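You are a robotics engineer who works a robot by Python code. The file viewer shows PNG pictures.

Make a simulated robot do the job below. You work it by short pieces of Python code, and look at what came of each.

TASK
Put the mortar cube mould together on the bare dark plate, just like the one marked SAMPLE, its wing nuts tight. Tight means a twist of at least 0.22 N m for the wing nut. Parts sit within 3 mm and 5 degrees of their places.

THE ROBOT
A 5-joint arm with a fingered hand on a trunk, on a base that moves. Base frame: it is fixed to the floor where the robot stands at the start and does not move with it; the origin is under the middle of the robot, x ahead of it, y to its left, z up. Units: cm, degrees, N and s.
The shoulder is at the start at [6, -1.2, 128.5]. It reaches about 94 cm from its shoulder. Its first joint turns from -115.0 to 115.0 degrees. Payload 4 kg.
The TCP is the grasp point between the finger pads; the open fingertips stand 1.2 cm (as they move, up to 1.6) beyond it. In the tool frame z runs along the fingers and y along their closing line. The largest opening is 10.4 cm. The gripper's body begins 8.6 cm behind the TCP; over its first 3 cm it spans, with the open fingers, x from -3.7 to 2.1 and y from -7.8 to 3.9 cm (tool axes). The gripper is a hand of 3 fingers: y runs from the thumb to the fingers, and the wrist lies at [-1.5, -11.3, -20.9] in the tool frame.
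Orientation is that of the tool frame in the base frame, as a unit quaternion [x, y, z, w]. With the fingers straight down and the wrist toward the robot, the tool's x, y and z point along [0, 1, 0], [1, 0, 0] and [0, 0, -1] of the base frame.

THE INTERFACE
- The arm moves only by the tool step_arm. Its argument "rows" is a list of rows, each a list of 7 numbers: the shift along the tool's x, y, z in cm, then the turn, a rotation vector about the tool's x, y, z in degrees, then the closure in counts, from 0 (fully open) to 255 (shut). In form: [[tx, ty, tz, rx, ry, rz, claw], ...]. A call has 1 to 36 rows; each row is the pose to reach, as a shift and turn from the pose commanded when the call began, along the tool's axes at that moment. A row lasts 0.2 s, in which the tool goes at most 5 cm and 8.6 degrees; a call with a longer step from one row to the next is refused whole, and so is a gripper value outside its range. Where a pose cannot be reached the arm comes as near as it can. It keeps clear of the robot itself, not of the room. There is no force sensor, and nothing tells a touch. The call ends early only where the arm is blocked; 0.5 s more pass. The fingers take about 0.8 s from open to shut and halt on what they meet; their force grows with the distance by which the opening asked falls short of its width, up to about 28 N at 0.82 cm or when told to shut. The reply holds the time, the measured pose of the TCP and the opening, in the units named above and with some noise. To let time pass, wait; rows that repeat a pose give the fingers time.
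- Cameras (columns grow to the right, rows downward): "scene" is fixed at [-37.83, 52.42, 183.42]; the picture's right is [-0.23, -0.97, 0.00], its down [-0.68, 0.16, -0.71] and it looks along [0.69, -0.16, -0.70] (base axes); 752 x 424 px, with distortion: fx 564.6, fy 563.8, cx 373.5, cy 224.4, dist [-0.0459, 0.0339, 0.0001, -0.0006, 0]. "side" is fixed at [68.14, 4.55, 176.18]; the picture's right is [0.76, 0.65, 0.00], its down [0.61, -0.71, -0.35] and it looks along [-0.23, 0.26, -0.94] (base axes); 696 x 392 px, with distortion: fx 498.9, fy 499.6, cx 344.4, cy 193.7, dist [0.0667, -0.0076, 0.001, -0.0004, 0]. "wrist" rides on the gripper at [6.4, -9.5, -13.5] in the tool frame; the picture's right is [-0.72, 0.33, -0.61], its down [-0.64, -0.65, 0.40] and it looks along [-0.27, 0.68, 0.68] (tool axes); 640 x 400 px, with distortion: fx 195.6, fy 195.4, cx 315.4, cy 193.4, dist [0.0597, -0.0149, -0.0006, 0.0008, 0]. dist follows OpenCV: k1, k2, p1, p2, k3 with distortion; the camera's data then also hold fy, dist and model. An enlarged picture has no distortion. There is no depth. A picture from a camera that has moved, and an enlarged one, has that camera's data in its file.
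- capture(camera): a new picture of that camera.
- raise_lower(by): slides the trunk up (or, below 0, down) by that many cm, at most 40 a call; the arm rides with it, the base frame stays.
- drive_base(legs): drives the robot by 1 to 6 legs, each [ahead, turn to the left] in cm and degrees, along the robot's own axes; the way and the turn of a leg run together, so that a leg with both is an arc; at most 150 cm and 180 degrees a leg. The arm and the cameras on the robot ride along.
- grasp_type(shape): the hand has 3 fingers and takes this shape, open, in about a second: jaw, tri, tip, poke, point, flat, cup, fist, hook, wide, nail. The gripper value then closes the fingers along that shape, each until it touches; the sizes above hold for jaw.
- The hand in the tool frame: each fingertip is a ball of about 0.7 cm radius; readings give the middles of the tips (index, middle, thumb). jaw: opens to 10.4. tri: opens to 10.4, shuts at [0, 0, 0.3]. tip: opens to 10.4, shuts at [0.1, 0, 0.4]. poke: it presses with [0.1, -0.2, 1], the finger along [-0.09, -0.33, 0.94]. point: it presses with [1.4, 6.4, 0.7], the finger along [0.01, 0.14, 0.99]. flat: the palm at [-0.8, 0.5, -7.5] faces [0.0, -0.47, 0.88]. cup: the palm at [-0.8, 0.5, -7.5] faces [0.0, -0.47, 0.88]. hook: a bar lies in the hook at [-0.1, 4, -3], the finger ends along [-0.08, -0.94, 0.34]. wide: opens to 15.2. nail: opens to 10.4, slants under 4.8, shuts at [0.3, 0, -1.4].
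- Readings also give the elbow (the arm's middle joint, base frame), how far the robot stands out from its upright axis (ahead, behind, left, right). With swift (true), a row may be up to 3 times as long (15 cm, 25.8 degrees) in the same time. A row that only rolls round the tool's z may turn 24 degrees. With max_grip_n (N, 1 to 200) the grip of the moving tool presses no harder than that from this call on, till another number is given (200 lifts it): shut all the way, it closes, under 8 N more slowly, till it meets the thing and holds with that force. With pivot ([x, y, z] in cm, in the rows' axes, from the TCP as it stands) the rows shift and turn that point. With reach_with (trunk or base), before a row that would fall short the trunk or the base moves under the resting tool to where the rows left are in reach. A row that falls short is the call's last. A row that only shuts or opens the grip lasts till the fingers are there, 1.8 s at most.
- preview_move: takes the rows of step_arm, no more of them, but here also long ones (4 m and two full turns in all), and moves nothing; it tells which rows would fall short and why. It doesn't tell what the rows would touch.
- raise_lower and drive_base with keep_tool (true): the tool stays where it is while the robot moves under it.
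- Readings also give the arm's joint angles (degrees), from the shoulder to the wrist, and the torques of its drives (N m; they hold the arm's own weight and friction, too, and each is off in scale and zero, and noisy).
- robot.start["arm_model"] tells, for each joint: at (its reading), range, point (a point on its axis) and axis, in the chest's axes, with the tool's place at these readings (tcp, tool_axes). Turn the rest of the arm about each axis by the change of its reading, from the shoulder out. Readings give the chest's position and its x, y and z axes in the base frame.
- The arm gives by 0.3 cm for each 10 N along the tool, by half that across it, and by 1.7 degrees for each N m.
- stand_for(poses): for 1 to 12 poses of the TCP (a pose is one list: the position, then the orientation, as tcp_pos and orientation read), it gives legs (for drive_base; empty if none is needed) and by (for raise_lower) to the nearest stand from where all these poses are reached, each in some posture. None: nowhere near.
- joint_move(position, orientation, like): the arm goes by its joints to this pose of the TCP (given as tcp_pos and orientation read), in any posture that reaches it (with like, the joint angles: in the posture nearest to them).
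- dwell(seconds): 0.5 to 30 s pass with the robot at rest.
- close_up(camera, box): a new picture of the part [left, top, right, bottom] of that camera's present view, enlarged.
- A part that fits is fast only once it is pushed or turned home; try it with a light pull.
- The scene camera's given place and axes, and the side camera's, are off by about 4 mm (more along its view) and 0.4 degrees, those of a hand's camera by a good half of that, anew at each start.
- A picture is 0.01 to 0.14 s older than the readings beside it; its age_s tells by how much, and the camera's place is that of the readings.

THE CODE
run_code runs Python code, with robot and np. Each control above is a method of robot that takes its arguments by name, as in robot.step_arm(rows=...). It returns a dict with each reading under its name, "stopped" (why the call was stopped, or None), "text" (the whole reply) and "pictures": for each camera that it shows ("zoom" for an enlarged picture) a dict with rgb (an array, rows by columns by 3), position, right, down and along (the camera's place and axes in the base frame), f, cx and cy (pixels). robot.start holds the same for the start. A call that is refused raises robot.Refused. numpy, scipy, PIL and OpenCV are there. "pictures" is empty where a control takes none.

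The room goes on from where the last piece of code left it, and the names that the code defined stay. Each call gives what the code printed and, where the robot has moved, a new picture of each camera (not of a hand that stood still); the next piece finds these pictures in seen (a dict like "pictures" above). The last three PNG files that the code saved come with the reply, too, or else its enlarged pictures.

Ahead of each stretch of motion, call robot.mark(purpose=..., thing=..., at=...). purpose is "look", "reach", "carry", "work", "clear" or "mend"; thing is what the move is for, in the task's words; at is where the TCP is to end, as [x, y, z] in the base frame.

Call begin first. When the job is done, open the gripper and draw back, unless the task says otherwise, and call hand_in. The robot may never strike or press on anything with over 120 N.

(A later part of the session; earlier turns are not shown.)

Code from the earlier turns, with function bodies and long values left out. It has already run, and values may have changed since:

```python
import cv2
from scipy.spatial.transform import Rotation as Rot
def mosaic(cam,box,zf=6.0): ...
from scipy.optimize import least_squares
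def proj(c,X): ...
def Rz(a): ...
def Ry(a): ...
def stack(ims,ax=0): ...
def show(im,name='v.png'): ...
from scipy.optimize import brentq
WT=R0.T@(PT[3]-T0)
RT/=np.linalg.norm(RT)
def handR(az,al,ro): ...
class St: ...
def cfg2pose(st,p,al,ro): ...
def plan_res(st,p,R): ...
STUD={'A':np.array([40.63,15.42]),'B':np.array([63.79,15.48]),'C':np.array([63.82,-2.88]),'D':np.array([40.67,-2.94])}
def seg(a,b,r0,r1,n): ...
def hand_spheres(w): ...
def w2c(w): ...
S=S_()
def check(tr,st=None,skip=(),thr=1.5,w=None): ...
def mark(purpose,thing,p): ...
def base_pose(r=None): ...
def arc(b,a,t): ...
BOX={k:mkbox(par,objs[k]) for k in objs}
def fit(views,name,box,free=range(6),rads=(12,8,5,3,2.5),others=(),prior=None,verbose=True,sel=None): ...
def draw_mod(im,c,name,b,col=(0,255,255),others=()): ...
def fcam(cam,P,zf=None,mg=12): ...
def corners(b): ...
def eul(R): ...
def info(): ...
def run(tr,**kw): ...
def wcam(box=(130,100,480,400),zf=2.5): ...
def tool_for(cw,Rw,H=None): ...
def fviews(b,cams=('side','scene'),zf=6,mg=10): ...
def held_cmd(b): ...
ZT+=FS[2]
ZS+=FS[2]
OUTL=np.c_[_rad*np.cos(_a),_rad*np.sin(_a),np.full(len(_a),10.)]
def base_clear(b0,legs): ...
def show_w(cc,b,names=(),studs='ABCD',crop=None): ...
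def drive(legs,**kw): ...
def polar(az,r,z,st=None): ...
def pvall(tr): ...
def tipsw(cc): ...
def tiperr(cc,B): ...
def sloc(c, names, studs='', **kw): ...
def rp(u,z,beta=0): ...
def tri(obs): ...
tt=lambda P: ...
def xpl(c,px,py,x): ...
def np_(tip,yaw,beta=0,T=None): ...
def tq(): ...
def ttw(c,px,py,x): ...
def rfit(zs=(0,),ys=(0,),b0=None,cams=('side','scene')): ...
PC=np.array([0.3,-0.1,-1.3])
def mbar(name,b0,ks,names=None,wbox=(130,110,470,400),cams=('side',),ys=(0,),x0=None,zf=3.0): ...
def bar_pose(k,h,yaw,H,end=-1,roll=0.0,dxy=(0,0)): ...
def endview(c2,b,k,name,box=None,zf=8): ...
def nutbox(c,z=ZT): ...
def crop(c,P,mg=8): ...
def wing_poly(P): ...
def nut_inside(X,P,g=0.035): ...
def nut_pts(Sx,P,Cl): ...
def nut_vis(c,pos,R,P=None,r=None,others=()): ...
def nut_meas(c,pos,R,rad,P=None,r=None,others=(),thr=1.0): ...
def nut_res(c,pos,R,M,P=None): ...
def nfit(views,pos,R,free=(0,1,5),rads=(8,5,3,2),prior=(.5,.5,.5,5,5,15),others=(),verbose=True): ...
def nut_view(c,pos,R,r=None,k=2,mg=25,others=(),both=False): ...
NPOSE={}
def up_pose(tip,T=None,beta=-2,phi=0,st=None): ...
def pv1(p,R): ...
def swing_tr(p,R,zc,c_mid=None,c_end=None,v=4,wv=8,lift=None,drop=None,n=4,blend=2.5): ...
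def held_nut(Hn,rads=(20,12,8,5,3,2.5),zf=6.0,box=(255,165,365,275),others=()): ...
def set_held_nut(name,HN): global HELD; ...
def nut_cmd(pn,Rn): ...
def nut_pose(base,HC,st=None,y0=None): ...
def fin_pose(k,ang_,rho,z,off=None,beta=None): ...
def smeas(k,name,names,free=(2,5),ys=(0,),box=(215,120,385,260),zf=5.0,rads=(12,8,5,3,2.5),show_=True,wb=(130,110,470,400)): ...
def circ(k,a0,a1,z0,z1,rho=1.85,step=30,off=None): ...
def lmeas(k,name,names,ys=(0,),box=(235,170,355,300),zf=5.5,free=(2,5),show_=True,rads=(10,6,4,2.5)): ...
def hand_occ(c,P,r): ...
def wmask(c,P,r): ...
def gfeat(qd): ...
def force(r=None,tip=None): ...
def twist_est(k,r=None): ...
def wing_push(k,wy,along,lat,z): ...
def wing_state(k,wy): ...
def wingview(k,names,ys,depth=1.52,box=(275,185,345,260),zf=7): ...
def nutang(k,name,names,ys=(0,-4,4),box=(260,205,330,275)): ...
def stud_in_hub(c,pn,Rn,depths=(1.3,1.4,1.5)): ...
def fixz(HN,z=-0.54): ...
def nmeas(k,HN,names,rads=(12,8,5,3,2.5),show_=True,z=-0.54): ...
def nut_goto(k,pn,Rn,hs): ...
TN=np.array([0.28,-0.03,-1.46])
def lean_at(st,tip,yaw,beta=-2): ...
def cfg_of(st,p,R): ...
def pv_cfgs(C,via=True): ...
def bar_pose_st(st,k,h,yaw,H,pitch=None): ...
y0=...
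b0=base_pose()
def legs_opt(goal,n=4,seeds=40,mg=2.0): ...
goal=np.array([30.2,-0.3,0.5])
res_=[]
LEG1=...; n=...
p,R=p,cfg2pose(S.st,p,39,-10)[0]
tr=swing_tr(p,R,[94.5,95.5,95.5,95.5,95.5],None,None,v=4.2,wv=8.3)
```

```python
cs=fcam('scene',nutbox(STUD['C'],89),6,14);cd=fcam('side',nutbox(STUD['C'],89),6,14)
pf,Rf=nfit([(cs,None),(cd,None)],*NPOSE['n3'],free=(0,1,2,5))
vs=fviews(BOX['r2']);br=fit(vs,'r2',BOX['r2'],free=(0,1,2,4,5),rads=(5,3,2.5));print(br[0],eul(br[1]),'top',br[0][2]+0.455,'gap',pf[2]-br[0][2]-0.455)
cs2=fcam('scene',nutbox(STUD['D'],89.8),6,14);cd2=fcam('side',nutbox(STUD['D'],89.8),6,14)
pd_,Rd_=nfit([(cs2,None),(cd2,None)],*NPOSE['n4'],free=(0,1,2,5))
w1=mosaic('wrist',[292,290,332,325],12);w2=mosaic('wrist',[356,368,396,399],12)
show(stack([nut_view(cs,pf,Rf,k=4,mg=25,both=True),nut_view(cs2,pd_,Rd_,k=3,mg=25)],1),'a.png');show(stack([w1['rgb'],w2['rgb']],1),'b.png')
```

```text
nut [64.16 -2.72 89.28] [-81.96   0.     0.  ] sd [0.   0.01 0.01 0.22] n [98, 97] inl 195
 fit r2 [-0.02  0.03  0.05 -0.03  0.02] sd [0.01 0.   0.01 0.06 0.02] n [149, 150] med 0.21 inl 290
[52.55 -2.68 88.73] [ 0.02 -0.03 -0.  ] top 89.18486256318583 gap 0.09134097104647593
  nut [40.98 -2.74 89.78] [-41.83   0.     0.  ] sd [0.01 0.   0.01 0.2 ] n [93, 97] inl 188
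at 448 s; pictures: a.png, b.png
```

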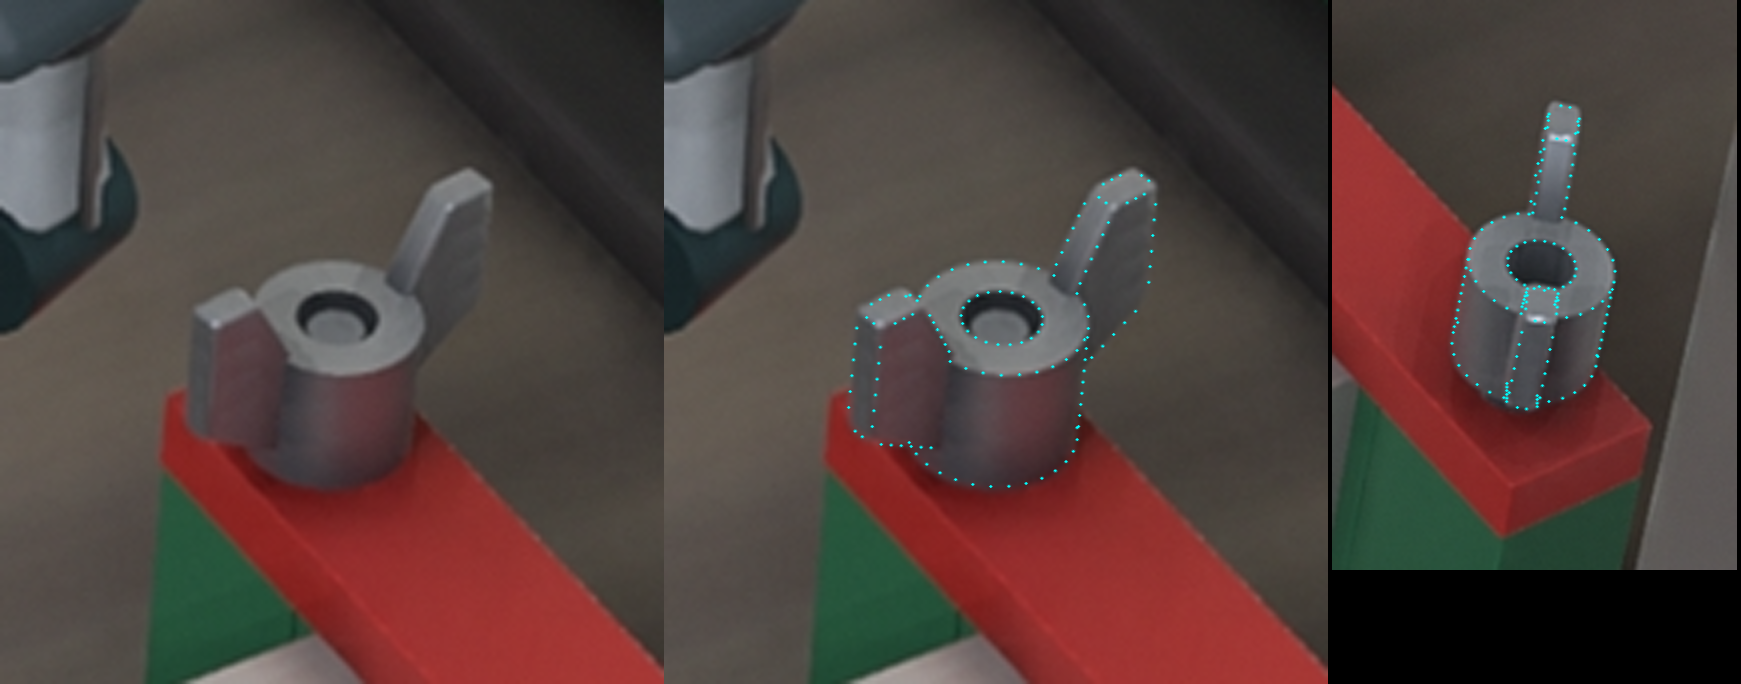

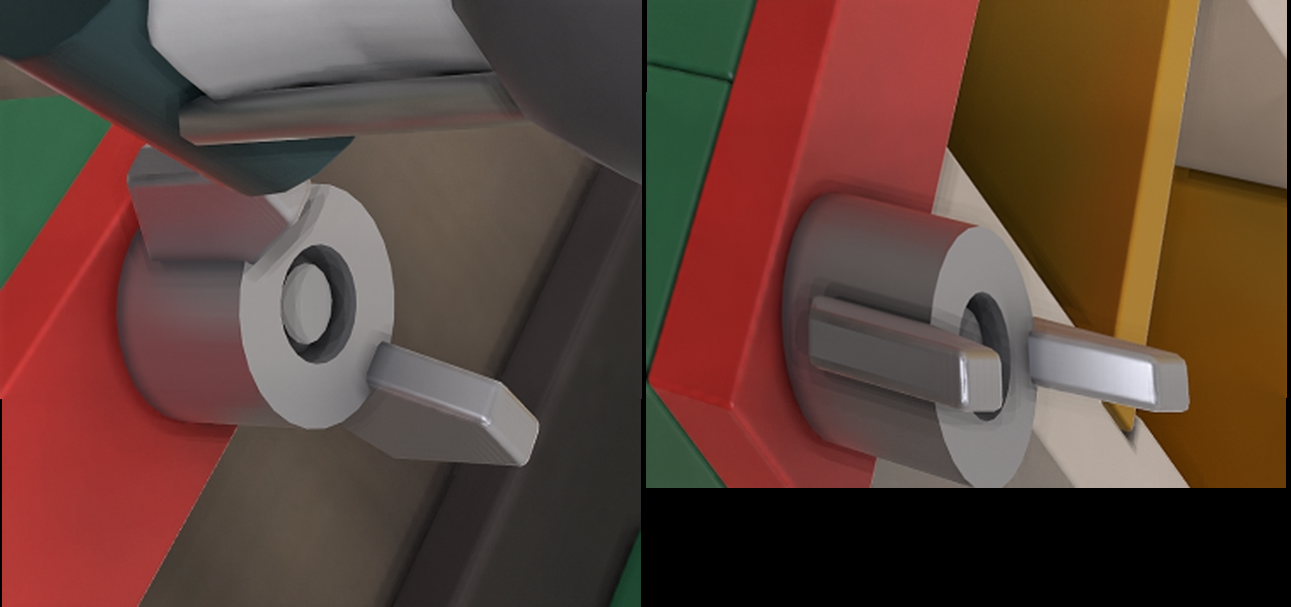

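```python
BOX['r2']=(np.array([52.55,-2.69,88.72]),np.eye(3),BOX['r2'][2])
# hand model for the nail shape, for the clearance checks
_hs0=hand_spheres
def hand_spheres(w):
    if S.r.get('shape')!='nail' or w>4.8 or not NAILM: return _hs0(w)
    h=w/2+0.75;ky=4.7+0.22*w
    Sx=seg((0.3,h,-1.4),(0.3,h+1.55,-2.05),0.72,0.95,4)+seg((0.3,h+1.55,-2.05),(0.3,ky,-3.8),0.95,1.0,4)+seg((0.3,ky,-3.8),(1.0,2.6,-8.6),1.05,1.2,5)
    Sx+=seg((-0.9,-0.3,-4.7),(-0.9,1.6,-4.0),0.75,0.95,4)+seg((-0.9,1.6,-4.0),(-1.5,3.0,-6.5),0.95,1.1,5)
    Sx+=seg((0.3,-h,-1.55),(0.2,-h-2.25,-2.2),0.82,1.1,4)+seg((0.2,-h-2.25,-2.2),(0,-4.6-0.1*w,-5.4),1.1,1.3,3)+seg((0,-4.6-0.1*w,-5.4),(-0.2,-5.2,-10.5),1.3,2.3,4)
    Sx+=seg((-0.8,1.0,-10.6),(-1.2,-4,-12.5),2.8,3.2,4)+seg((-1.5,-5.8,-13.5),tuple(WT),4.2,5.2,5)+[(6.6,-10.2,-14.2,2.2)]
    return np.array(Sx)
NAILM=True
OFF=np.array([-0.05,-0.05,0.0])
p,R=np_(np.array([53.34,42.49,83.25])-OFF,90,-2,T=TN);print(np_.ph)
tr=swing_tr(p,R,[95.4,94.3,93,90,85.5],None,w2c(2.95))
print(check(tr,thr=1.5),pvall(tr))
mark('reach','red bar',p-[0,0,0.9])
if pvall(tr).startswith('every'):
    run(tr,max_grip_n=14);info()
    cw=wcam((130,110,470,400),3.0);cc=sloc(cw,['r1']);T=tiperr(cc,BOX['r1'])
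    show_w(cc,None,['r1'],'')
```

```text
19.4232215037627
14 rows q [-67.  81.  85. -71. -29.] [-10. 100. 130. -48. -10.] OK {'table': (0.35, 13, 22), 'r1': (0.27, 13, 22)}
True every row is in reach
t 451.6 St(35.58,-0.40,h=-0.38,z=146.9) p [54.14 42.61 81.97] meas-cmd [-0.18 -0.17  0.03] [-0.22  0.01  0.08] w 3.0 q [-67.6  99.5  85.7 -48.  -29.2] tq [ -0.08 -12.35  -1.78  -0.8    0.16] tips [ 0.23  2.29 -1.4  -0.87 -0.33 -4.68  0.25 -2.3  -1.44]
  sloc inl 77 drot 1.46 dpos 0.18 tcp-cmd [ 0.16 -0.09  0.03]
  index [0.28 2.25 0.82] thumb [ 0.22 -2.33  0.61]
at 452 s; pictures: scene, wrist, side, v.png
```

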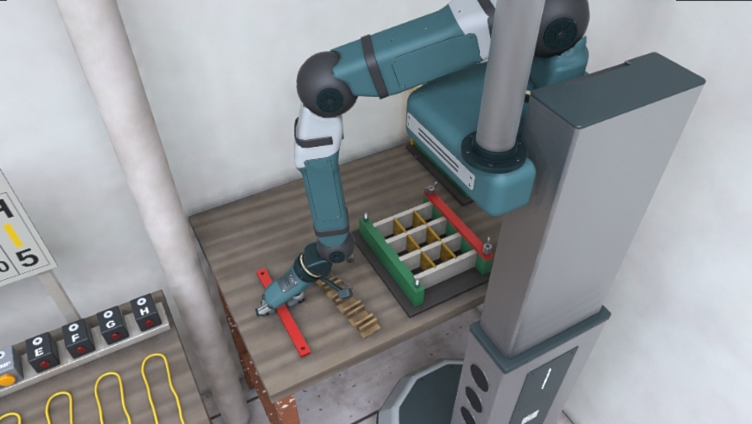

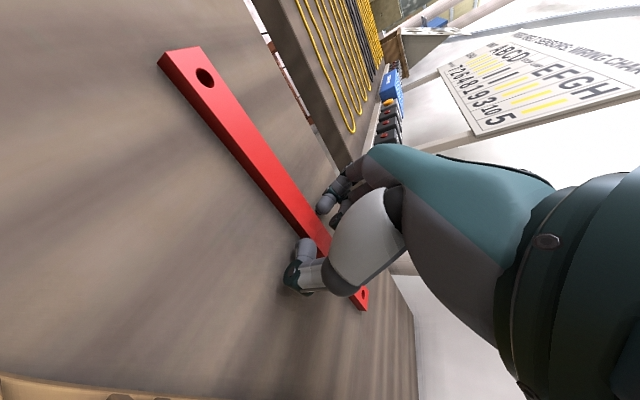

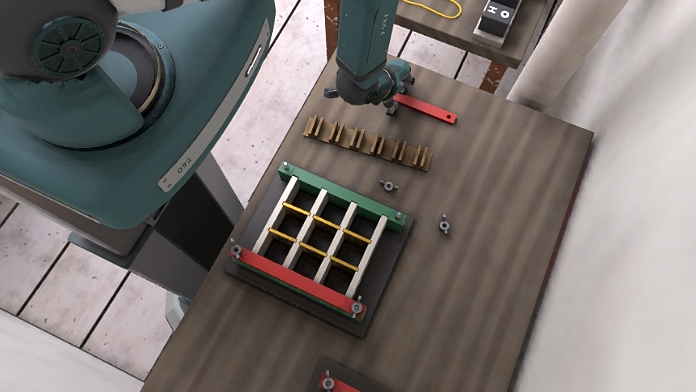

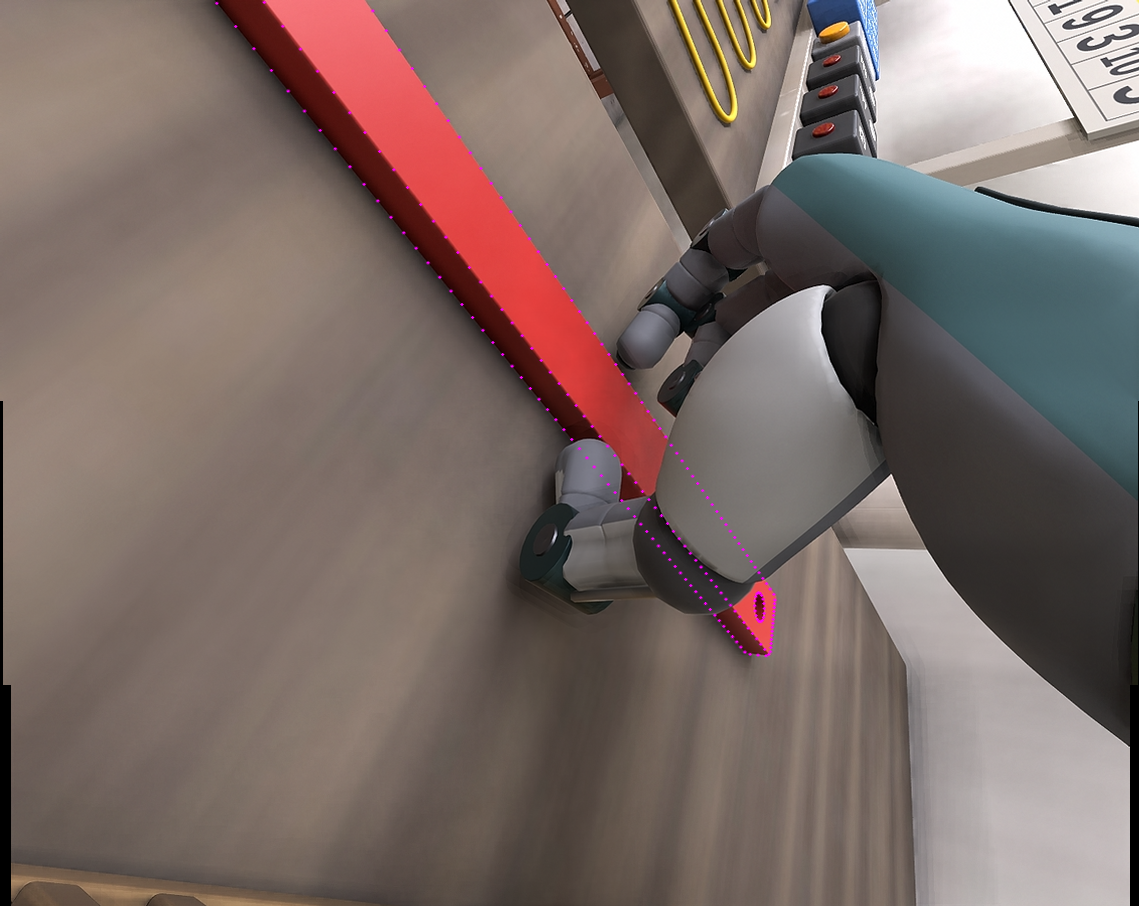

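```python
WB1=(140,30,420,340)
cw=wcam(WB1,3.0);cc=sloc(cw,['r1']);T=tiperr(cc,BOX['r1']);print(eul(cc['tR']@S.R.T))
cd=fcam('side',[S.p+[-6,-7,0],S.p+[6,5,6],S.p+[-6,5,0],S.p+[6,-7,6]],6,6);cs=fcam('scene',[S.p+[-6,-7,0],S.p+[6,7,6],S.p+[-6,7,0],S.p+[6,-7,6]],6,6)
ims=[]
for c_ in(cd,cs):
    im=c_['rgb'].copy()
    for t in tipsw(cc)[[0,2]]:
        q_=proj(c_,t[None])[0];rr=0.75*np.linalg.norm(proj(c_,(t+c_['R'][0]*0.1)[None])[0]-q_)/0.1;cv2.circle(im,tuple(q_.astype(int)),int(rr),(255,255,0),1)
    ims.append(im)
show(stack(ims,1),'b.png');show_w(cc,None,['r1'],'')
```

```text
sloc inl 106 drot 1.41 dpos 0.13 tcp-cmd [ 0.08 -0.13  0.06]
  index [0.2  2.22 0.85] thumb [ 0.14 -2.36  0.64]
[-0.37 -0.5   1.01]
at 452 s; pictures: b.png, v.png
```

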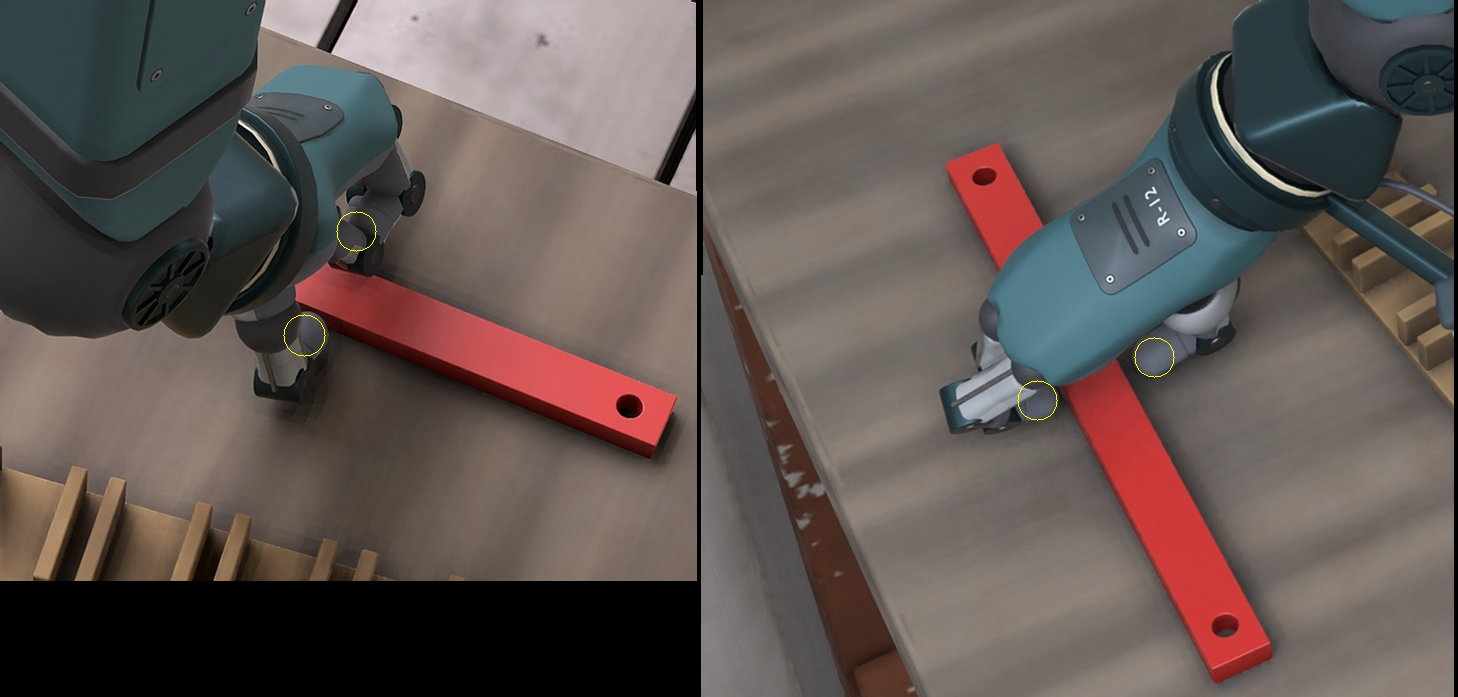

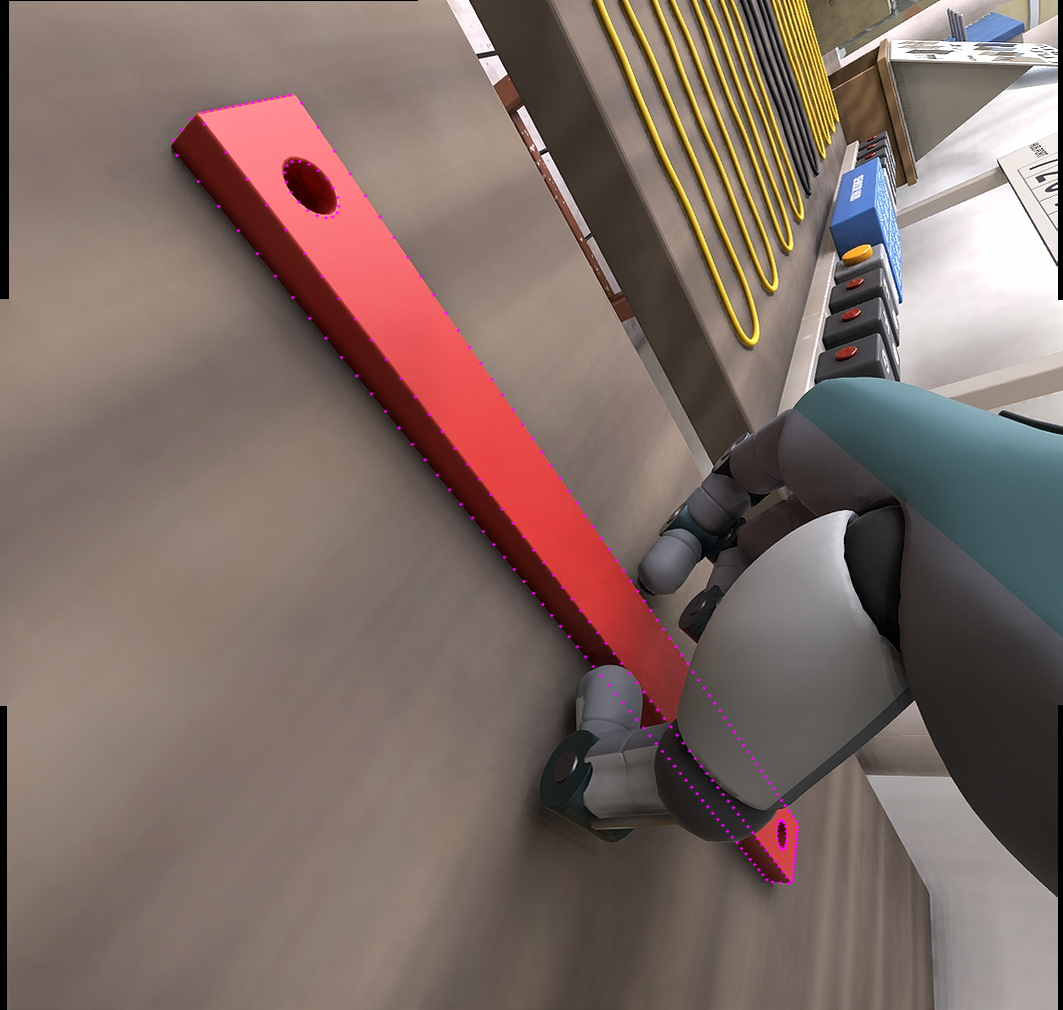

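```python
p0=S.p+[-0.1,0.05,0];R=S.R
run([(p0+[0,0,-z],R,S.c) for z in(0.4,0.68,0.84)]+[(p0+[0,0,-0.96],R,255),(p0+[0,0,-1.09],R,255)]+[(p0+[0,0,-1.09],R,255)]*3,max_grip_n=14);info();print(force(tip=TN)[0])
vs=fviews(BOX['r1']);b=fit(vs,'r1',BOX['r1']);print(b[0],eul(b[1]));BOX['r1']=b
cw=wcam(WB1,3.0);cc=sloc(cw,['r1']);T=tiperr(cc,BOX['r1'])
show(mosaic('wrist',[270,190,360,295],7)['rgb'])
```

```text
t 453.7 St(35.59,-0.37,h=-0.39,z=146.9) p [54.04 42.66 80.88] meas-cmd [-0.07 -0.01  0.49] [0.05 0.31 0.13] w 1.92 q [-67.8 100.7  84.  -47.6 -28.8] tq [-1.55 -7.98  0.38  0.95  0.21] tips [ 0.3   1.6  -1.42 -0.91 -0.25 -5.12  0.07 -1.76 -1.58]
[3.13 0.8  8.68]
 fit r1 [ 0.    0.03 -0.03 -0.84 -0.02  0.05] sd [0.01 0.   0.01 0.35 0.05 0.03] n [120, 158] med 0.16 inl 277
[53.34 42.53 82.51] [ 0.07 -0.02 -0.84]
  sloc inl 108 drot 0.61 dpos 0.18 tcp-cmd [ 0.08 -0.02  0.53]
  index [0.03 1.67 0.23] thumb [ 0.17 -1.7   0.27]
at 454 s; pictures: scene, wrist, side, v.png
```

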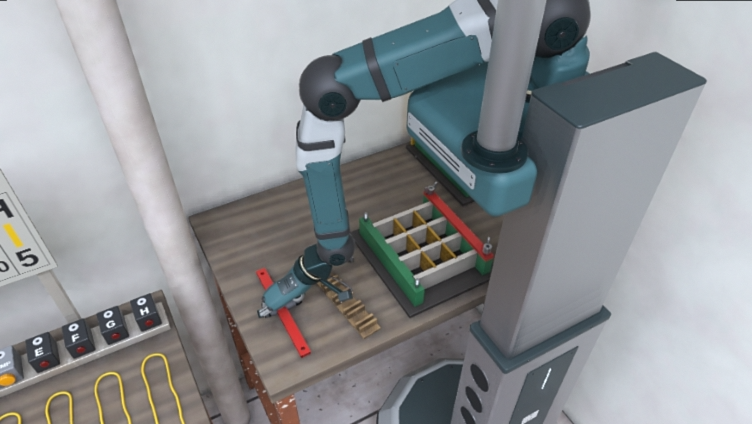

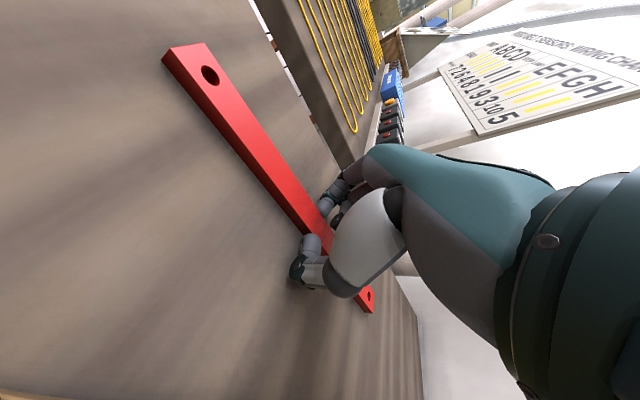

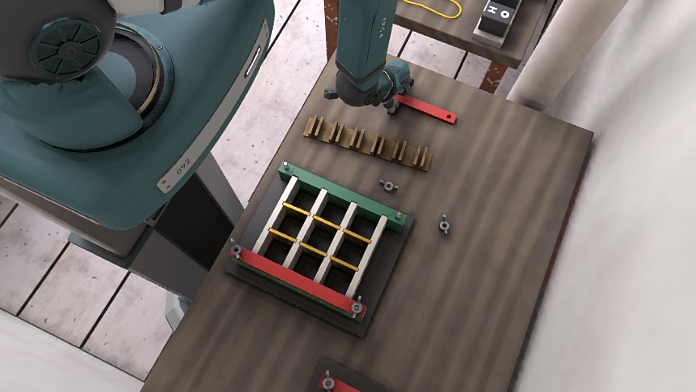

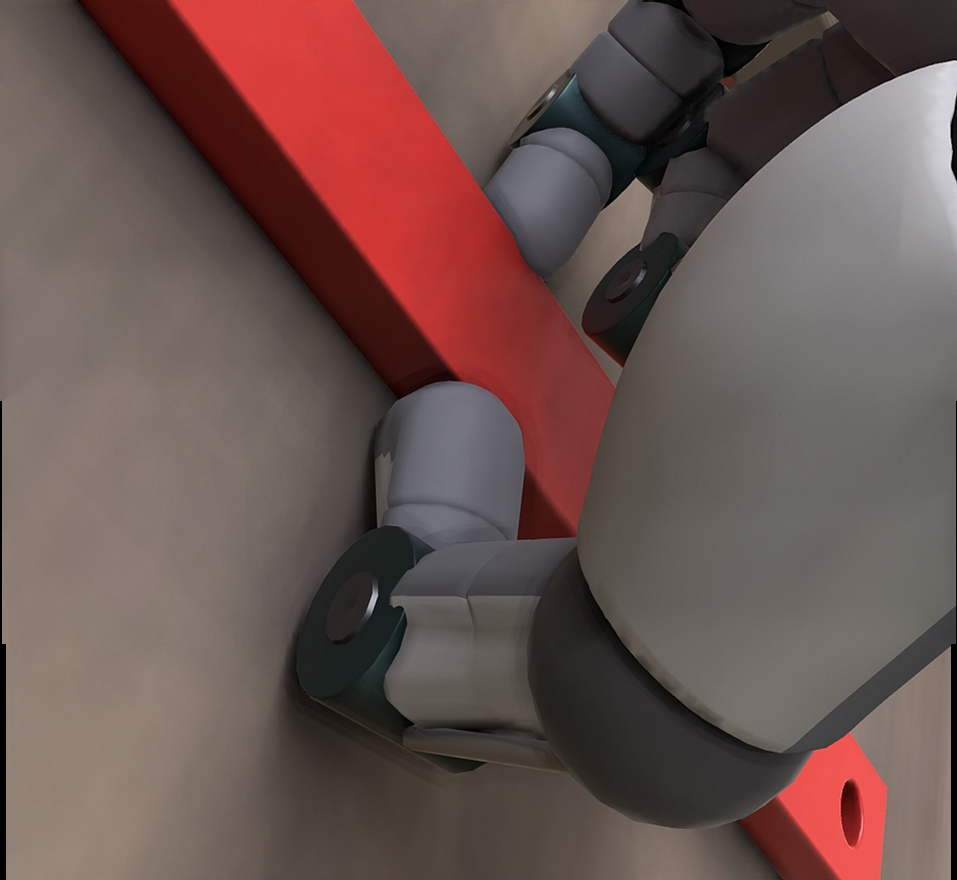

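```python
mark('carry','red bar',[52.9,15.65,87.7])
bt=BOX.pop('r1');HELD=('r1',cc['tR'].T@(bt[0]-cc['tp']),cc['tR'].T@bt[1],bt[2]);p0=S.p.copy()
run([(p0+[0,0,z],S.R,255) for z in(0.1,0.3,0.55,0.8,1.1,1.5,2.0,2.5)],max_grip_n=200);info();print(force(tip=TN)[0])
def rfit(name,zs=(0,),ys=(0,),b0=None,cams=('side','scene')):
    vs=fviews(b0,cams=cams);best=(-1,None)
    for z in zs:
        for y in ys:
            b=fit(vs,name,(b0[0]+[0,0,z],Rz(y)@b0[1],b0[2]),verbose=False)
            if fit.inl>best[0]: best=(fit.inl,b)
    print('  rfit',best[0],best[1][0],eul(best[1][1]));return vs,best[1]
vs,b=rfit('r1',(0,-0.3),(0,-3,3),(S.p+S.R@HELD[1],S.R@HELD[2],HELD[3]))
cw=wcam(WB1,3.0);BOX['r1']=b;cc=sloc(cw,['r1']);T=tiperr(cc,b);BOX.pop('r1')
show_w(cc,b,[],'')
```

```text
t 455.8 St(35.60,-0.33,h=-0.39,z=146.8) p [54.04 42.66 83.38] meas-cmd [ 0.13 -0.17 -0.1 ] [-0.1  0.1  0.1] w 1.48 q [-67.5  97.2  88.4 -48.5 -29.2] tq [ -0.17 -14.73  -2.04  -1.19   0.1 ] tips [ 0.23  1.46 -1.34 -0.86 -0.25 -5.94  0.28 -1.61 -1.43]
[-0.31  0.61 -4.33]
  rfit 142 [53.33 42.54 84.05] [-3.22  0.56  3.22]
  sloc inl 19 drot 0.45 dpos 0.33 tcp-cmd [ 0.18  0.16 -0.28]
  index [0.14 1.73 0.2 ] thumb [ 0.23 -1.34  0.33]
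at 456 s; pictures: scene, wrist, side, v.png
```

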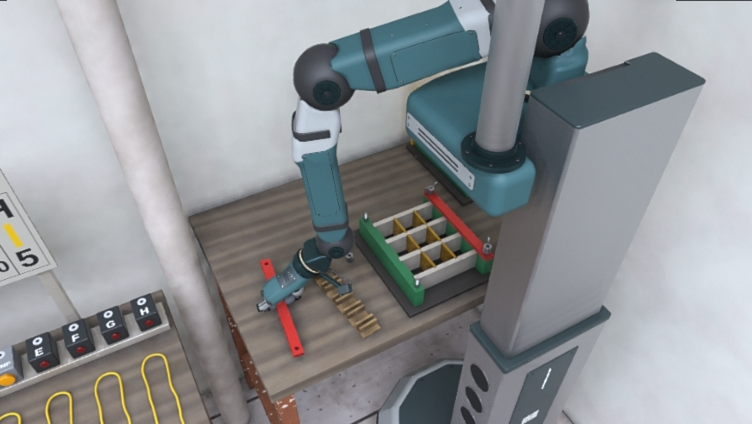

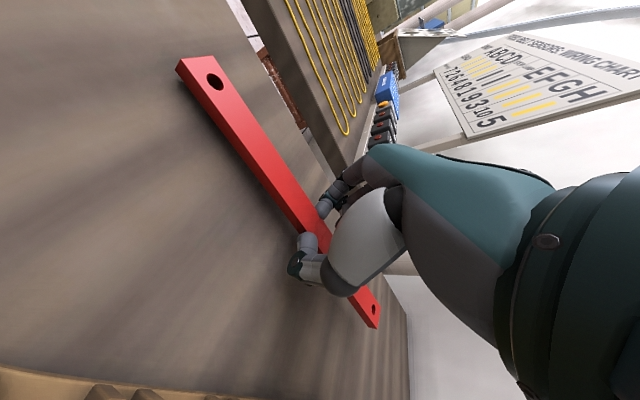

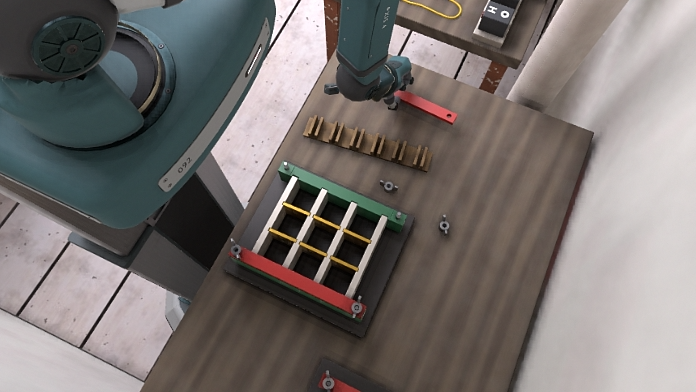

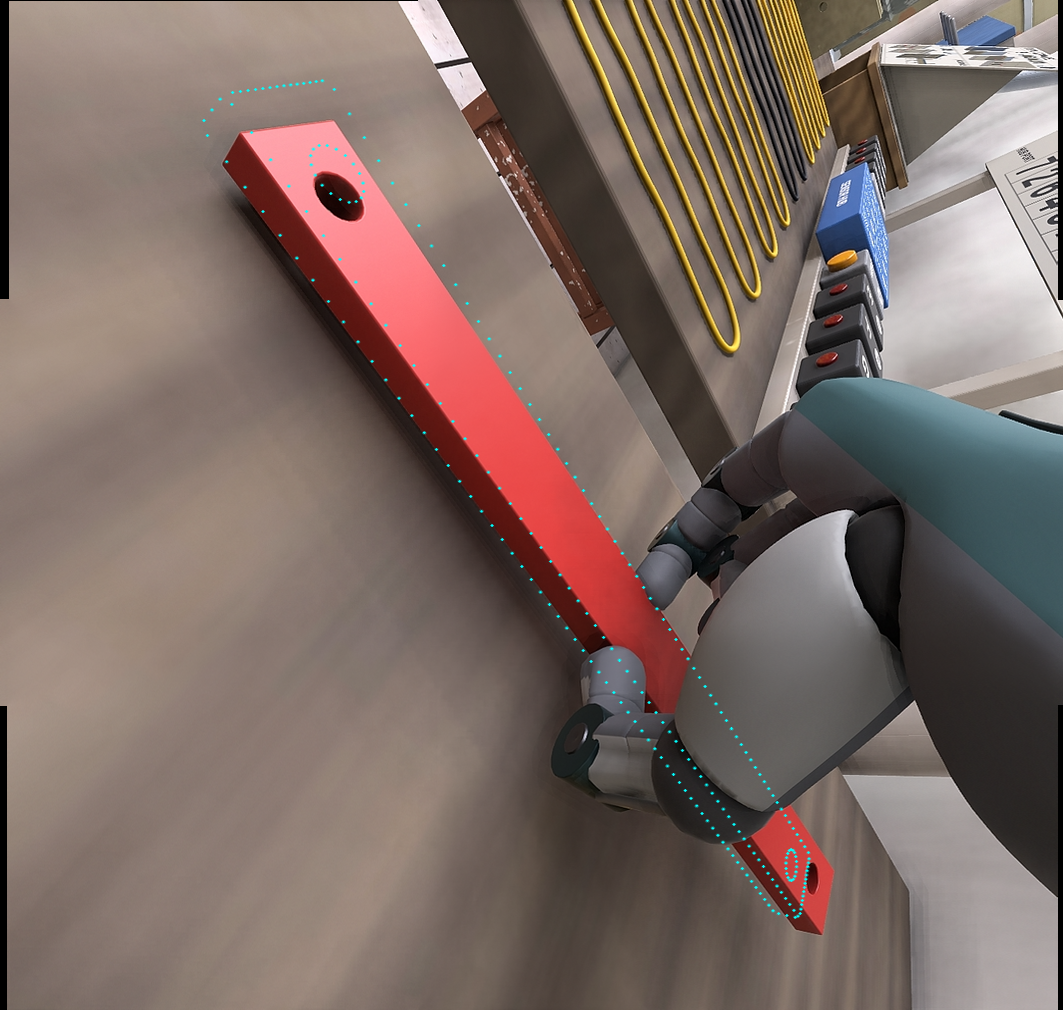

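```python
import inspect
bp=(S.p+S.R@HELD[1],S.R@HELD[2],HELD[3]);print(bp[0],eul(bp[1]))
vs=fviews(bp,mg=18)
ims=[]
for cc,_ in vs:
    im=cc['rgb'].copy();draw_mod(im,cc,'r1',bp)
    q=proj(cc,corners(bp));l,t=np.maximum(q.min(0)-90,0).astype(int);r_,bb=(q.max(0)+90).astype(int);ims.append(im[t:bb,l:r_])
show(stack(ims,1),'a.png')
c=wcam(WB1,3.0);im=c['rgb'].copy();draw_mod(im,c,'r1',bp);show(im,'b.png')
```

```text
[53.26 42.54 84.48] [ 0.46  0.2  -1.22]
at 456 s; pictures: a.png, b.png
```

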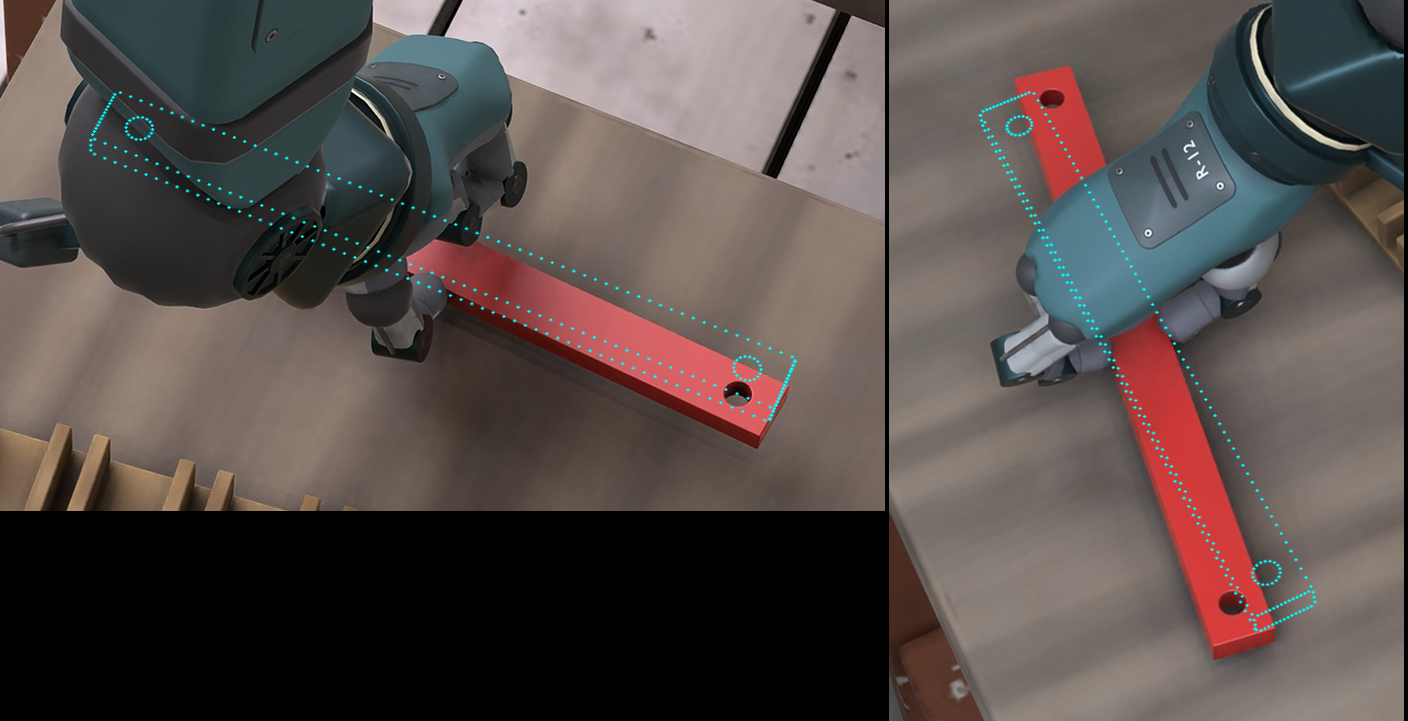

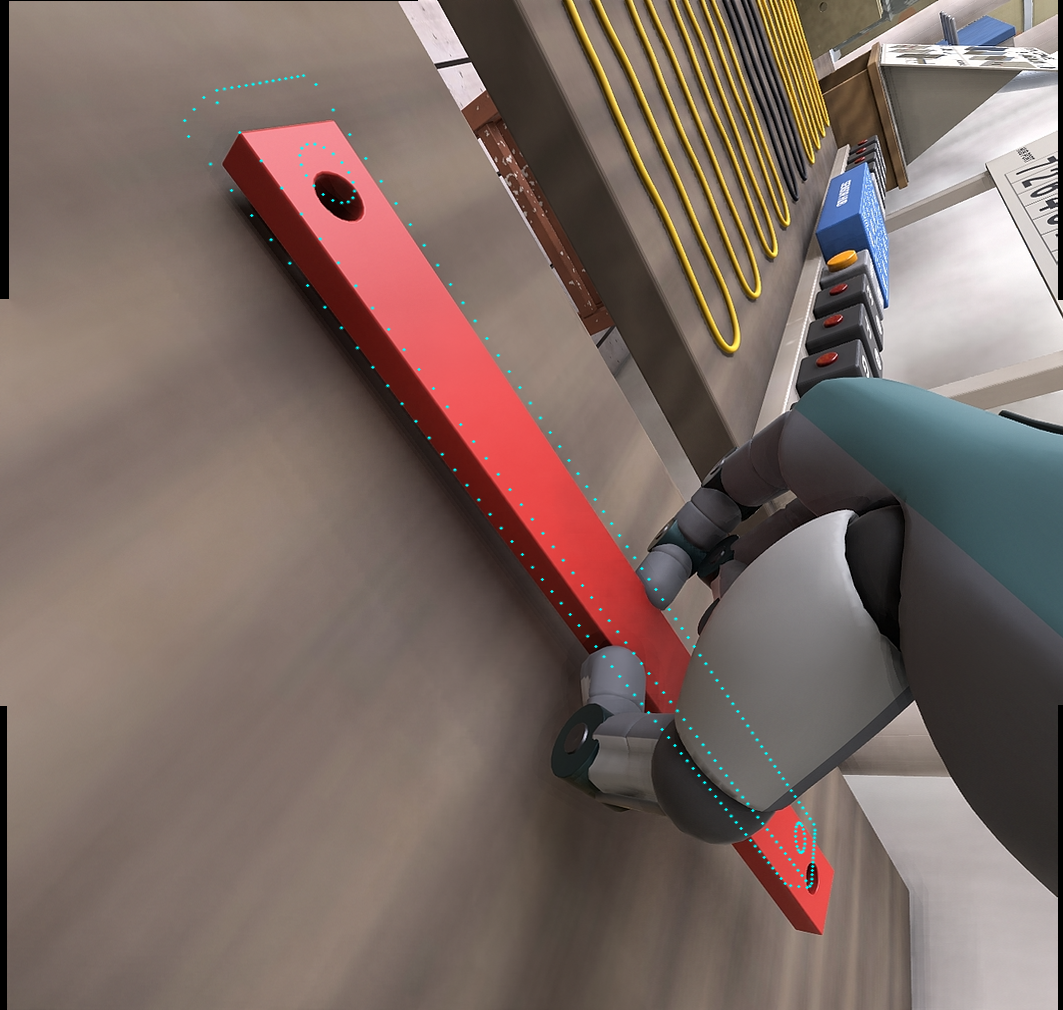

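```python
res=[]
for dz in(-1.5,-0.7):
  for yw in(-5,0,5):
    for pt in(-4,0,4):
        b0=(bp[0]+[0,0,dz],Rz(yw)@Ry(pt),bp[2])
        try: b=fit(vs+[(c,c['r'])],'r1',b0,rads=(25,18,12,8,5,3,2.5),verbose=False)
        except Exception as e: print(e);continue
        res.append((fit.inl,b))
res.sort(key=lambda x:-x[0])
for n,b in res[:6]: print(n,b[0],eul(b[1]))
b=res[0][1]
ims=[]
for cc,_ in vs:
    im=cc['rgb'].copy();draw_mod(im,cc,'r1',b)
    q=proj(cc,corners(b));l,t=np.maximum(q.min(0)-90,0).astype(int);r_,bb=(q.max(0)+90).astype(int);ims.append(im[t:bb,l:r_])
show(stack(ims,1),'a.png')
im=c['rgb'].copy();draw_mod(im,c,'r1',b);show(im,'b.png')
print(corners(b)[:,2].min(),ZT);tiperr(c,b);info();print(force())
```

```text
342 [53.45 42.49 84.17] [-6.35 -4.46  3.27]
337 [53.45 42.49 84.16] [-6.35 -4.45  3.29]
334 [53.45 42.49 84.16] [-6.35 -4.45  3.25]
328 [53.45 42.49 84.16] [-6.34 -4.43  3.25]
327 [53.45 42.48 84.17] [-6.36 -4.48  3.18]
291 [53.43 42.5  84.14] [-6.23 -4.23  3.25]
82.64138633209886 82.07799081326193
  index [-0.11  1.55  0.32] thumb [ 0.16 -1.51  0.44]
t 455.8 St(35.60,-0.33,h=-0.39,z=146.8) p [54.04 42.66 83.38] meas-cmd [ 0.13 -0.17 -0.1 ] [-0.1  0.1  0.1] w 1.48 q [-67.5  97.2  88.4 -48.5 -29.2] tq [ -0.17 -14.73  -2.04  -1.19   0.1 ] tips [ 0.23  1.46 -1.34 -0.86 -0.25 -5.94  0.28 -1.61 -1.43]
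(array([-0.36,  0.55, -3.93]), array([53.5 , 43.91, 84.52]))
at 456 s; pictures: a.png, b.png
```

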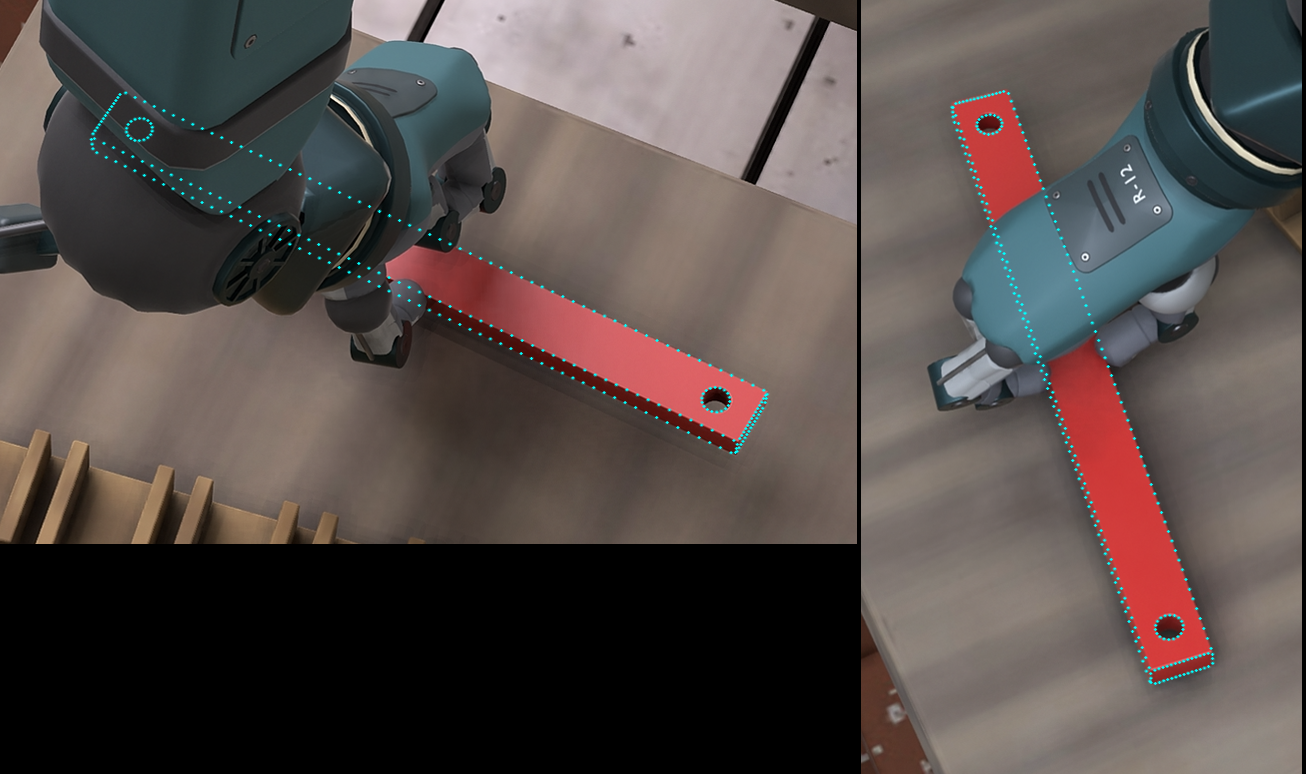

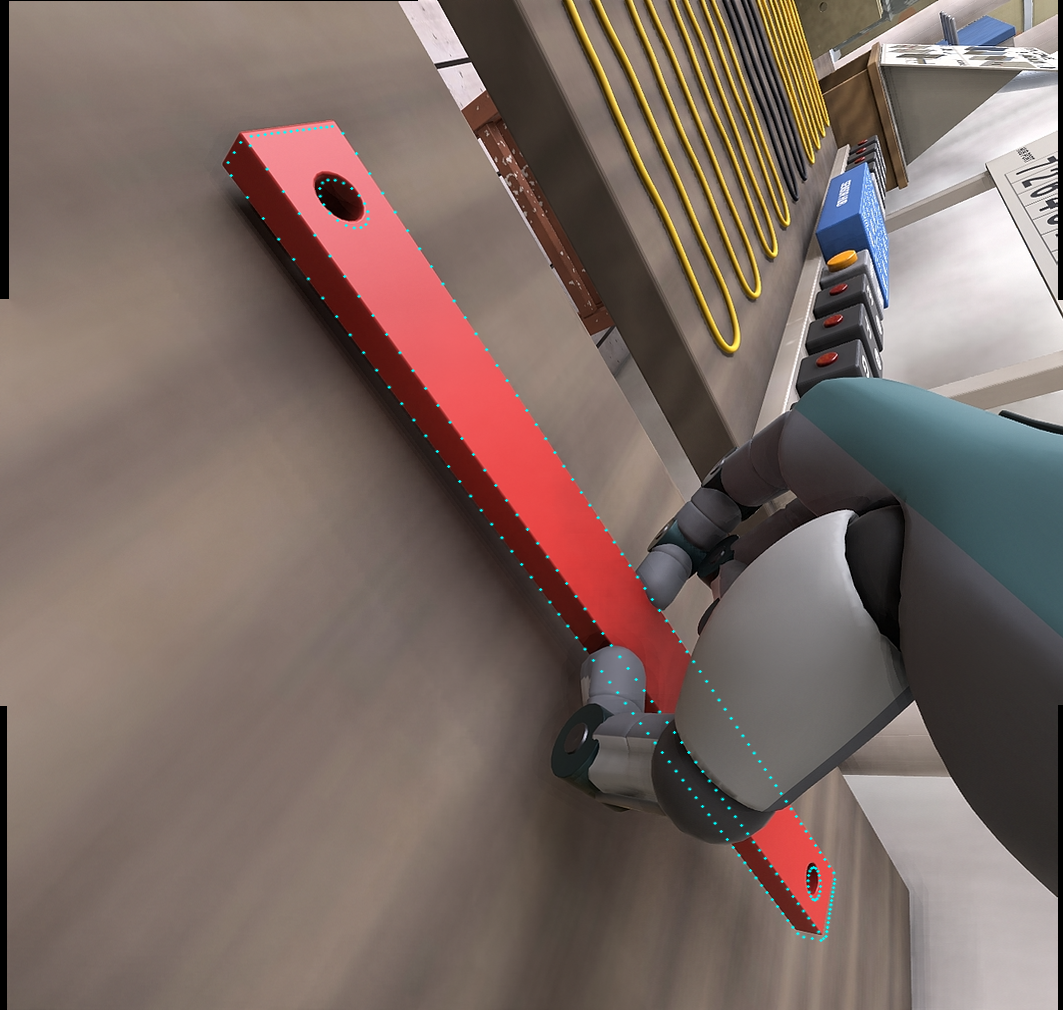

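```python
H_old=HELD
HELD=held_cmd(b);print(HELD)
for k,v in list(globals().items()):
    if isinstance(v,tuple) and len(v)==4 and isinstance(v[0],str) and v[0] in('r1','r2'): print(k,v[0],v[1],eul(v[2]))
print(eul(HELD[2]))
print(PC,TN,WT,RT)
print(base_pose(), base_clear(base_pose(),[(7.4,0)]), base_clear(base_pose(),[(7.0,2.3)]))
```

```text
('r1', array([ 0.29, -0.15, -0.94]), array([[-0.96, -0.11, -0.25],
       [-0.11,  0.99, -0.01],
       [ 0.25,  0.01, -0.97]]), (25.96, 2.19, 0.91))
HELD r1 [ 0.29 -0.15 -0.94] [-173.62  -14.63  179.15]
H0 r2 [-0.   0.   0.7] [   0.16  -15.99 -178.85]
H r1 [ 0.4  -0.04 -1.12] [179.98 -18.8  178.01]
H_old r1 [ 0.36 -0.08 -1.3 ] [179.52 -19.64 176.94]
[-173.62  -14.63  179.15]
[ 0.3 -0.1 -1.3] [ 0.28 -0.03 -1.46] [ -1.5  -11.35 -20.92] [0.  0.6 0.8]
[29.59 -0.57 -0.4 ] (array([36.99, -0.62, -0.4 ]), np.float64(2.5623695523228633), np.float64(1.3187466945279702)) (array([36.59, -0.48,  1.9 ]), np.float64(2.6103216316656415), np.float64(1.4056839406162964))
at 456 s; pictures: none, as the robot has not moved
```

```python
def Hmix(H,pitch_in,twist):
    # bar in tool for a given swivel and twist, pinch point kept
    Rr=Rot.from_euler('ZYX',[180+twist,-pitch_in,179.15],degrees=True).as_matrix()
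    return (H[0],PC+Rr@H[2].T@(H[1]-PC),Rr,H[3])
for st in [St(43,-0.38,-0.4,146.8),St(42.6,-0.28,1.9,146.8),St(44,-0.38,-0.4,146.8)]:
    print(st)
    for pt in(0,-3,-5):
        for h in(0.8,):
            p,R,y=bar_pose_st(st,'A',h,None,HELD,pitch=pt);C=cfg_of(st,p,R)
            print(' pitch',pt,'h',h,'yaw %.1f'%y,p,C.round(1),pv_cfgs([C]))
```

```text
St(43.00,-0.38,h=-0.40,z=146.8)
 pitch 0 h 0.8 yaw -26.5 [51.87 10.42 91.08] [ 51.2   2.3 -34.9  38.7 -23.9] ok
 pitch -3 h 0.8 yaw -20.4 [52.37 11.61 91.71] [ 53.7   3.2 -34.5  39.4 -28.5] ok
 pitch -5 h 0.8 yaw -16.3 [52.61 12.43 92.13] [ 55.5   3.8 -34.2  40.  -31.5] BAD at [ 55.5   3.8 -34.2  40.  -31.5] (9 of 9)  the arm would meet the robot's body; sh
St(42.60,-0.28,h=1.90,z=146.8)
 pitch 0 h 0.8 yaw -28.4 [51.69 10.05 91.08] [ 47.    2.  -34.9  38.7 -23.9] ok
 pitch -3 h 0.8 yaw -22.3 [52.23 11.24 91.71] [ 49.6   3.  -34.5  39.4 -28.5] ok
 pitch -5 h 0.8 yaw -18.2 [52.5  12.06 92.13] [ 51.4   3.6 -34.2  40.  -31.5] ok
St(44.00,-0.38,h=-0.40,z=146.8)
 pitch 0 h 0.8 yaw -22.5 [52.21 11.2  91.08] [ 55.3   2.5 -34.9  38.7 -23.9] ok
 pitch -3 h 0.8 yaw -16.4 [52.62 12.41 91.71] [ 57.8   3.4 -34.5  39.4 -28.5] BAD at [ 57.8   3.4 -34.5  39.4 -28.5] (9 of 9)  the arm would meet the robot's body; sh
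 pitch -5 h 0.8 yaw -12.3 [52.8  13.25 92.13] [ 59.5   4.  -34.2  40.  -31.5] BAD at [ 59.5   8.8 -35.4  40.  -31.5] (7 of 8)  the arm would meet the robot's body; sh
at 456 s; pictures: scene, wrist, side
```

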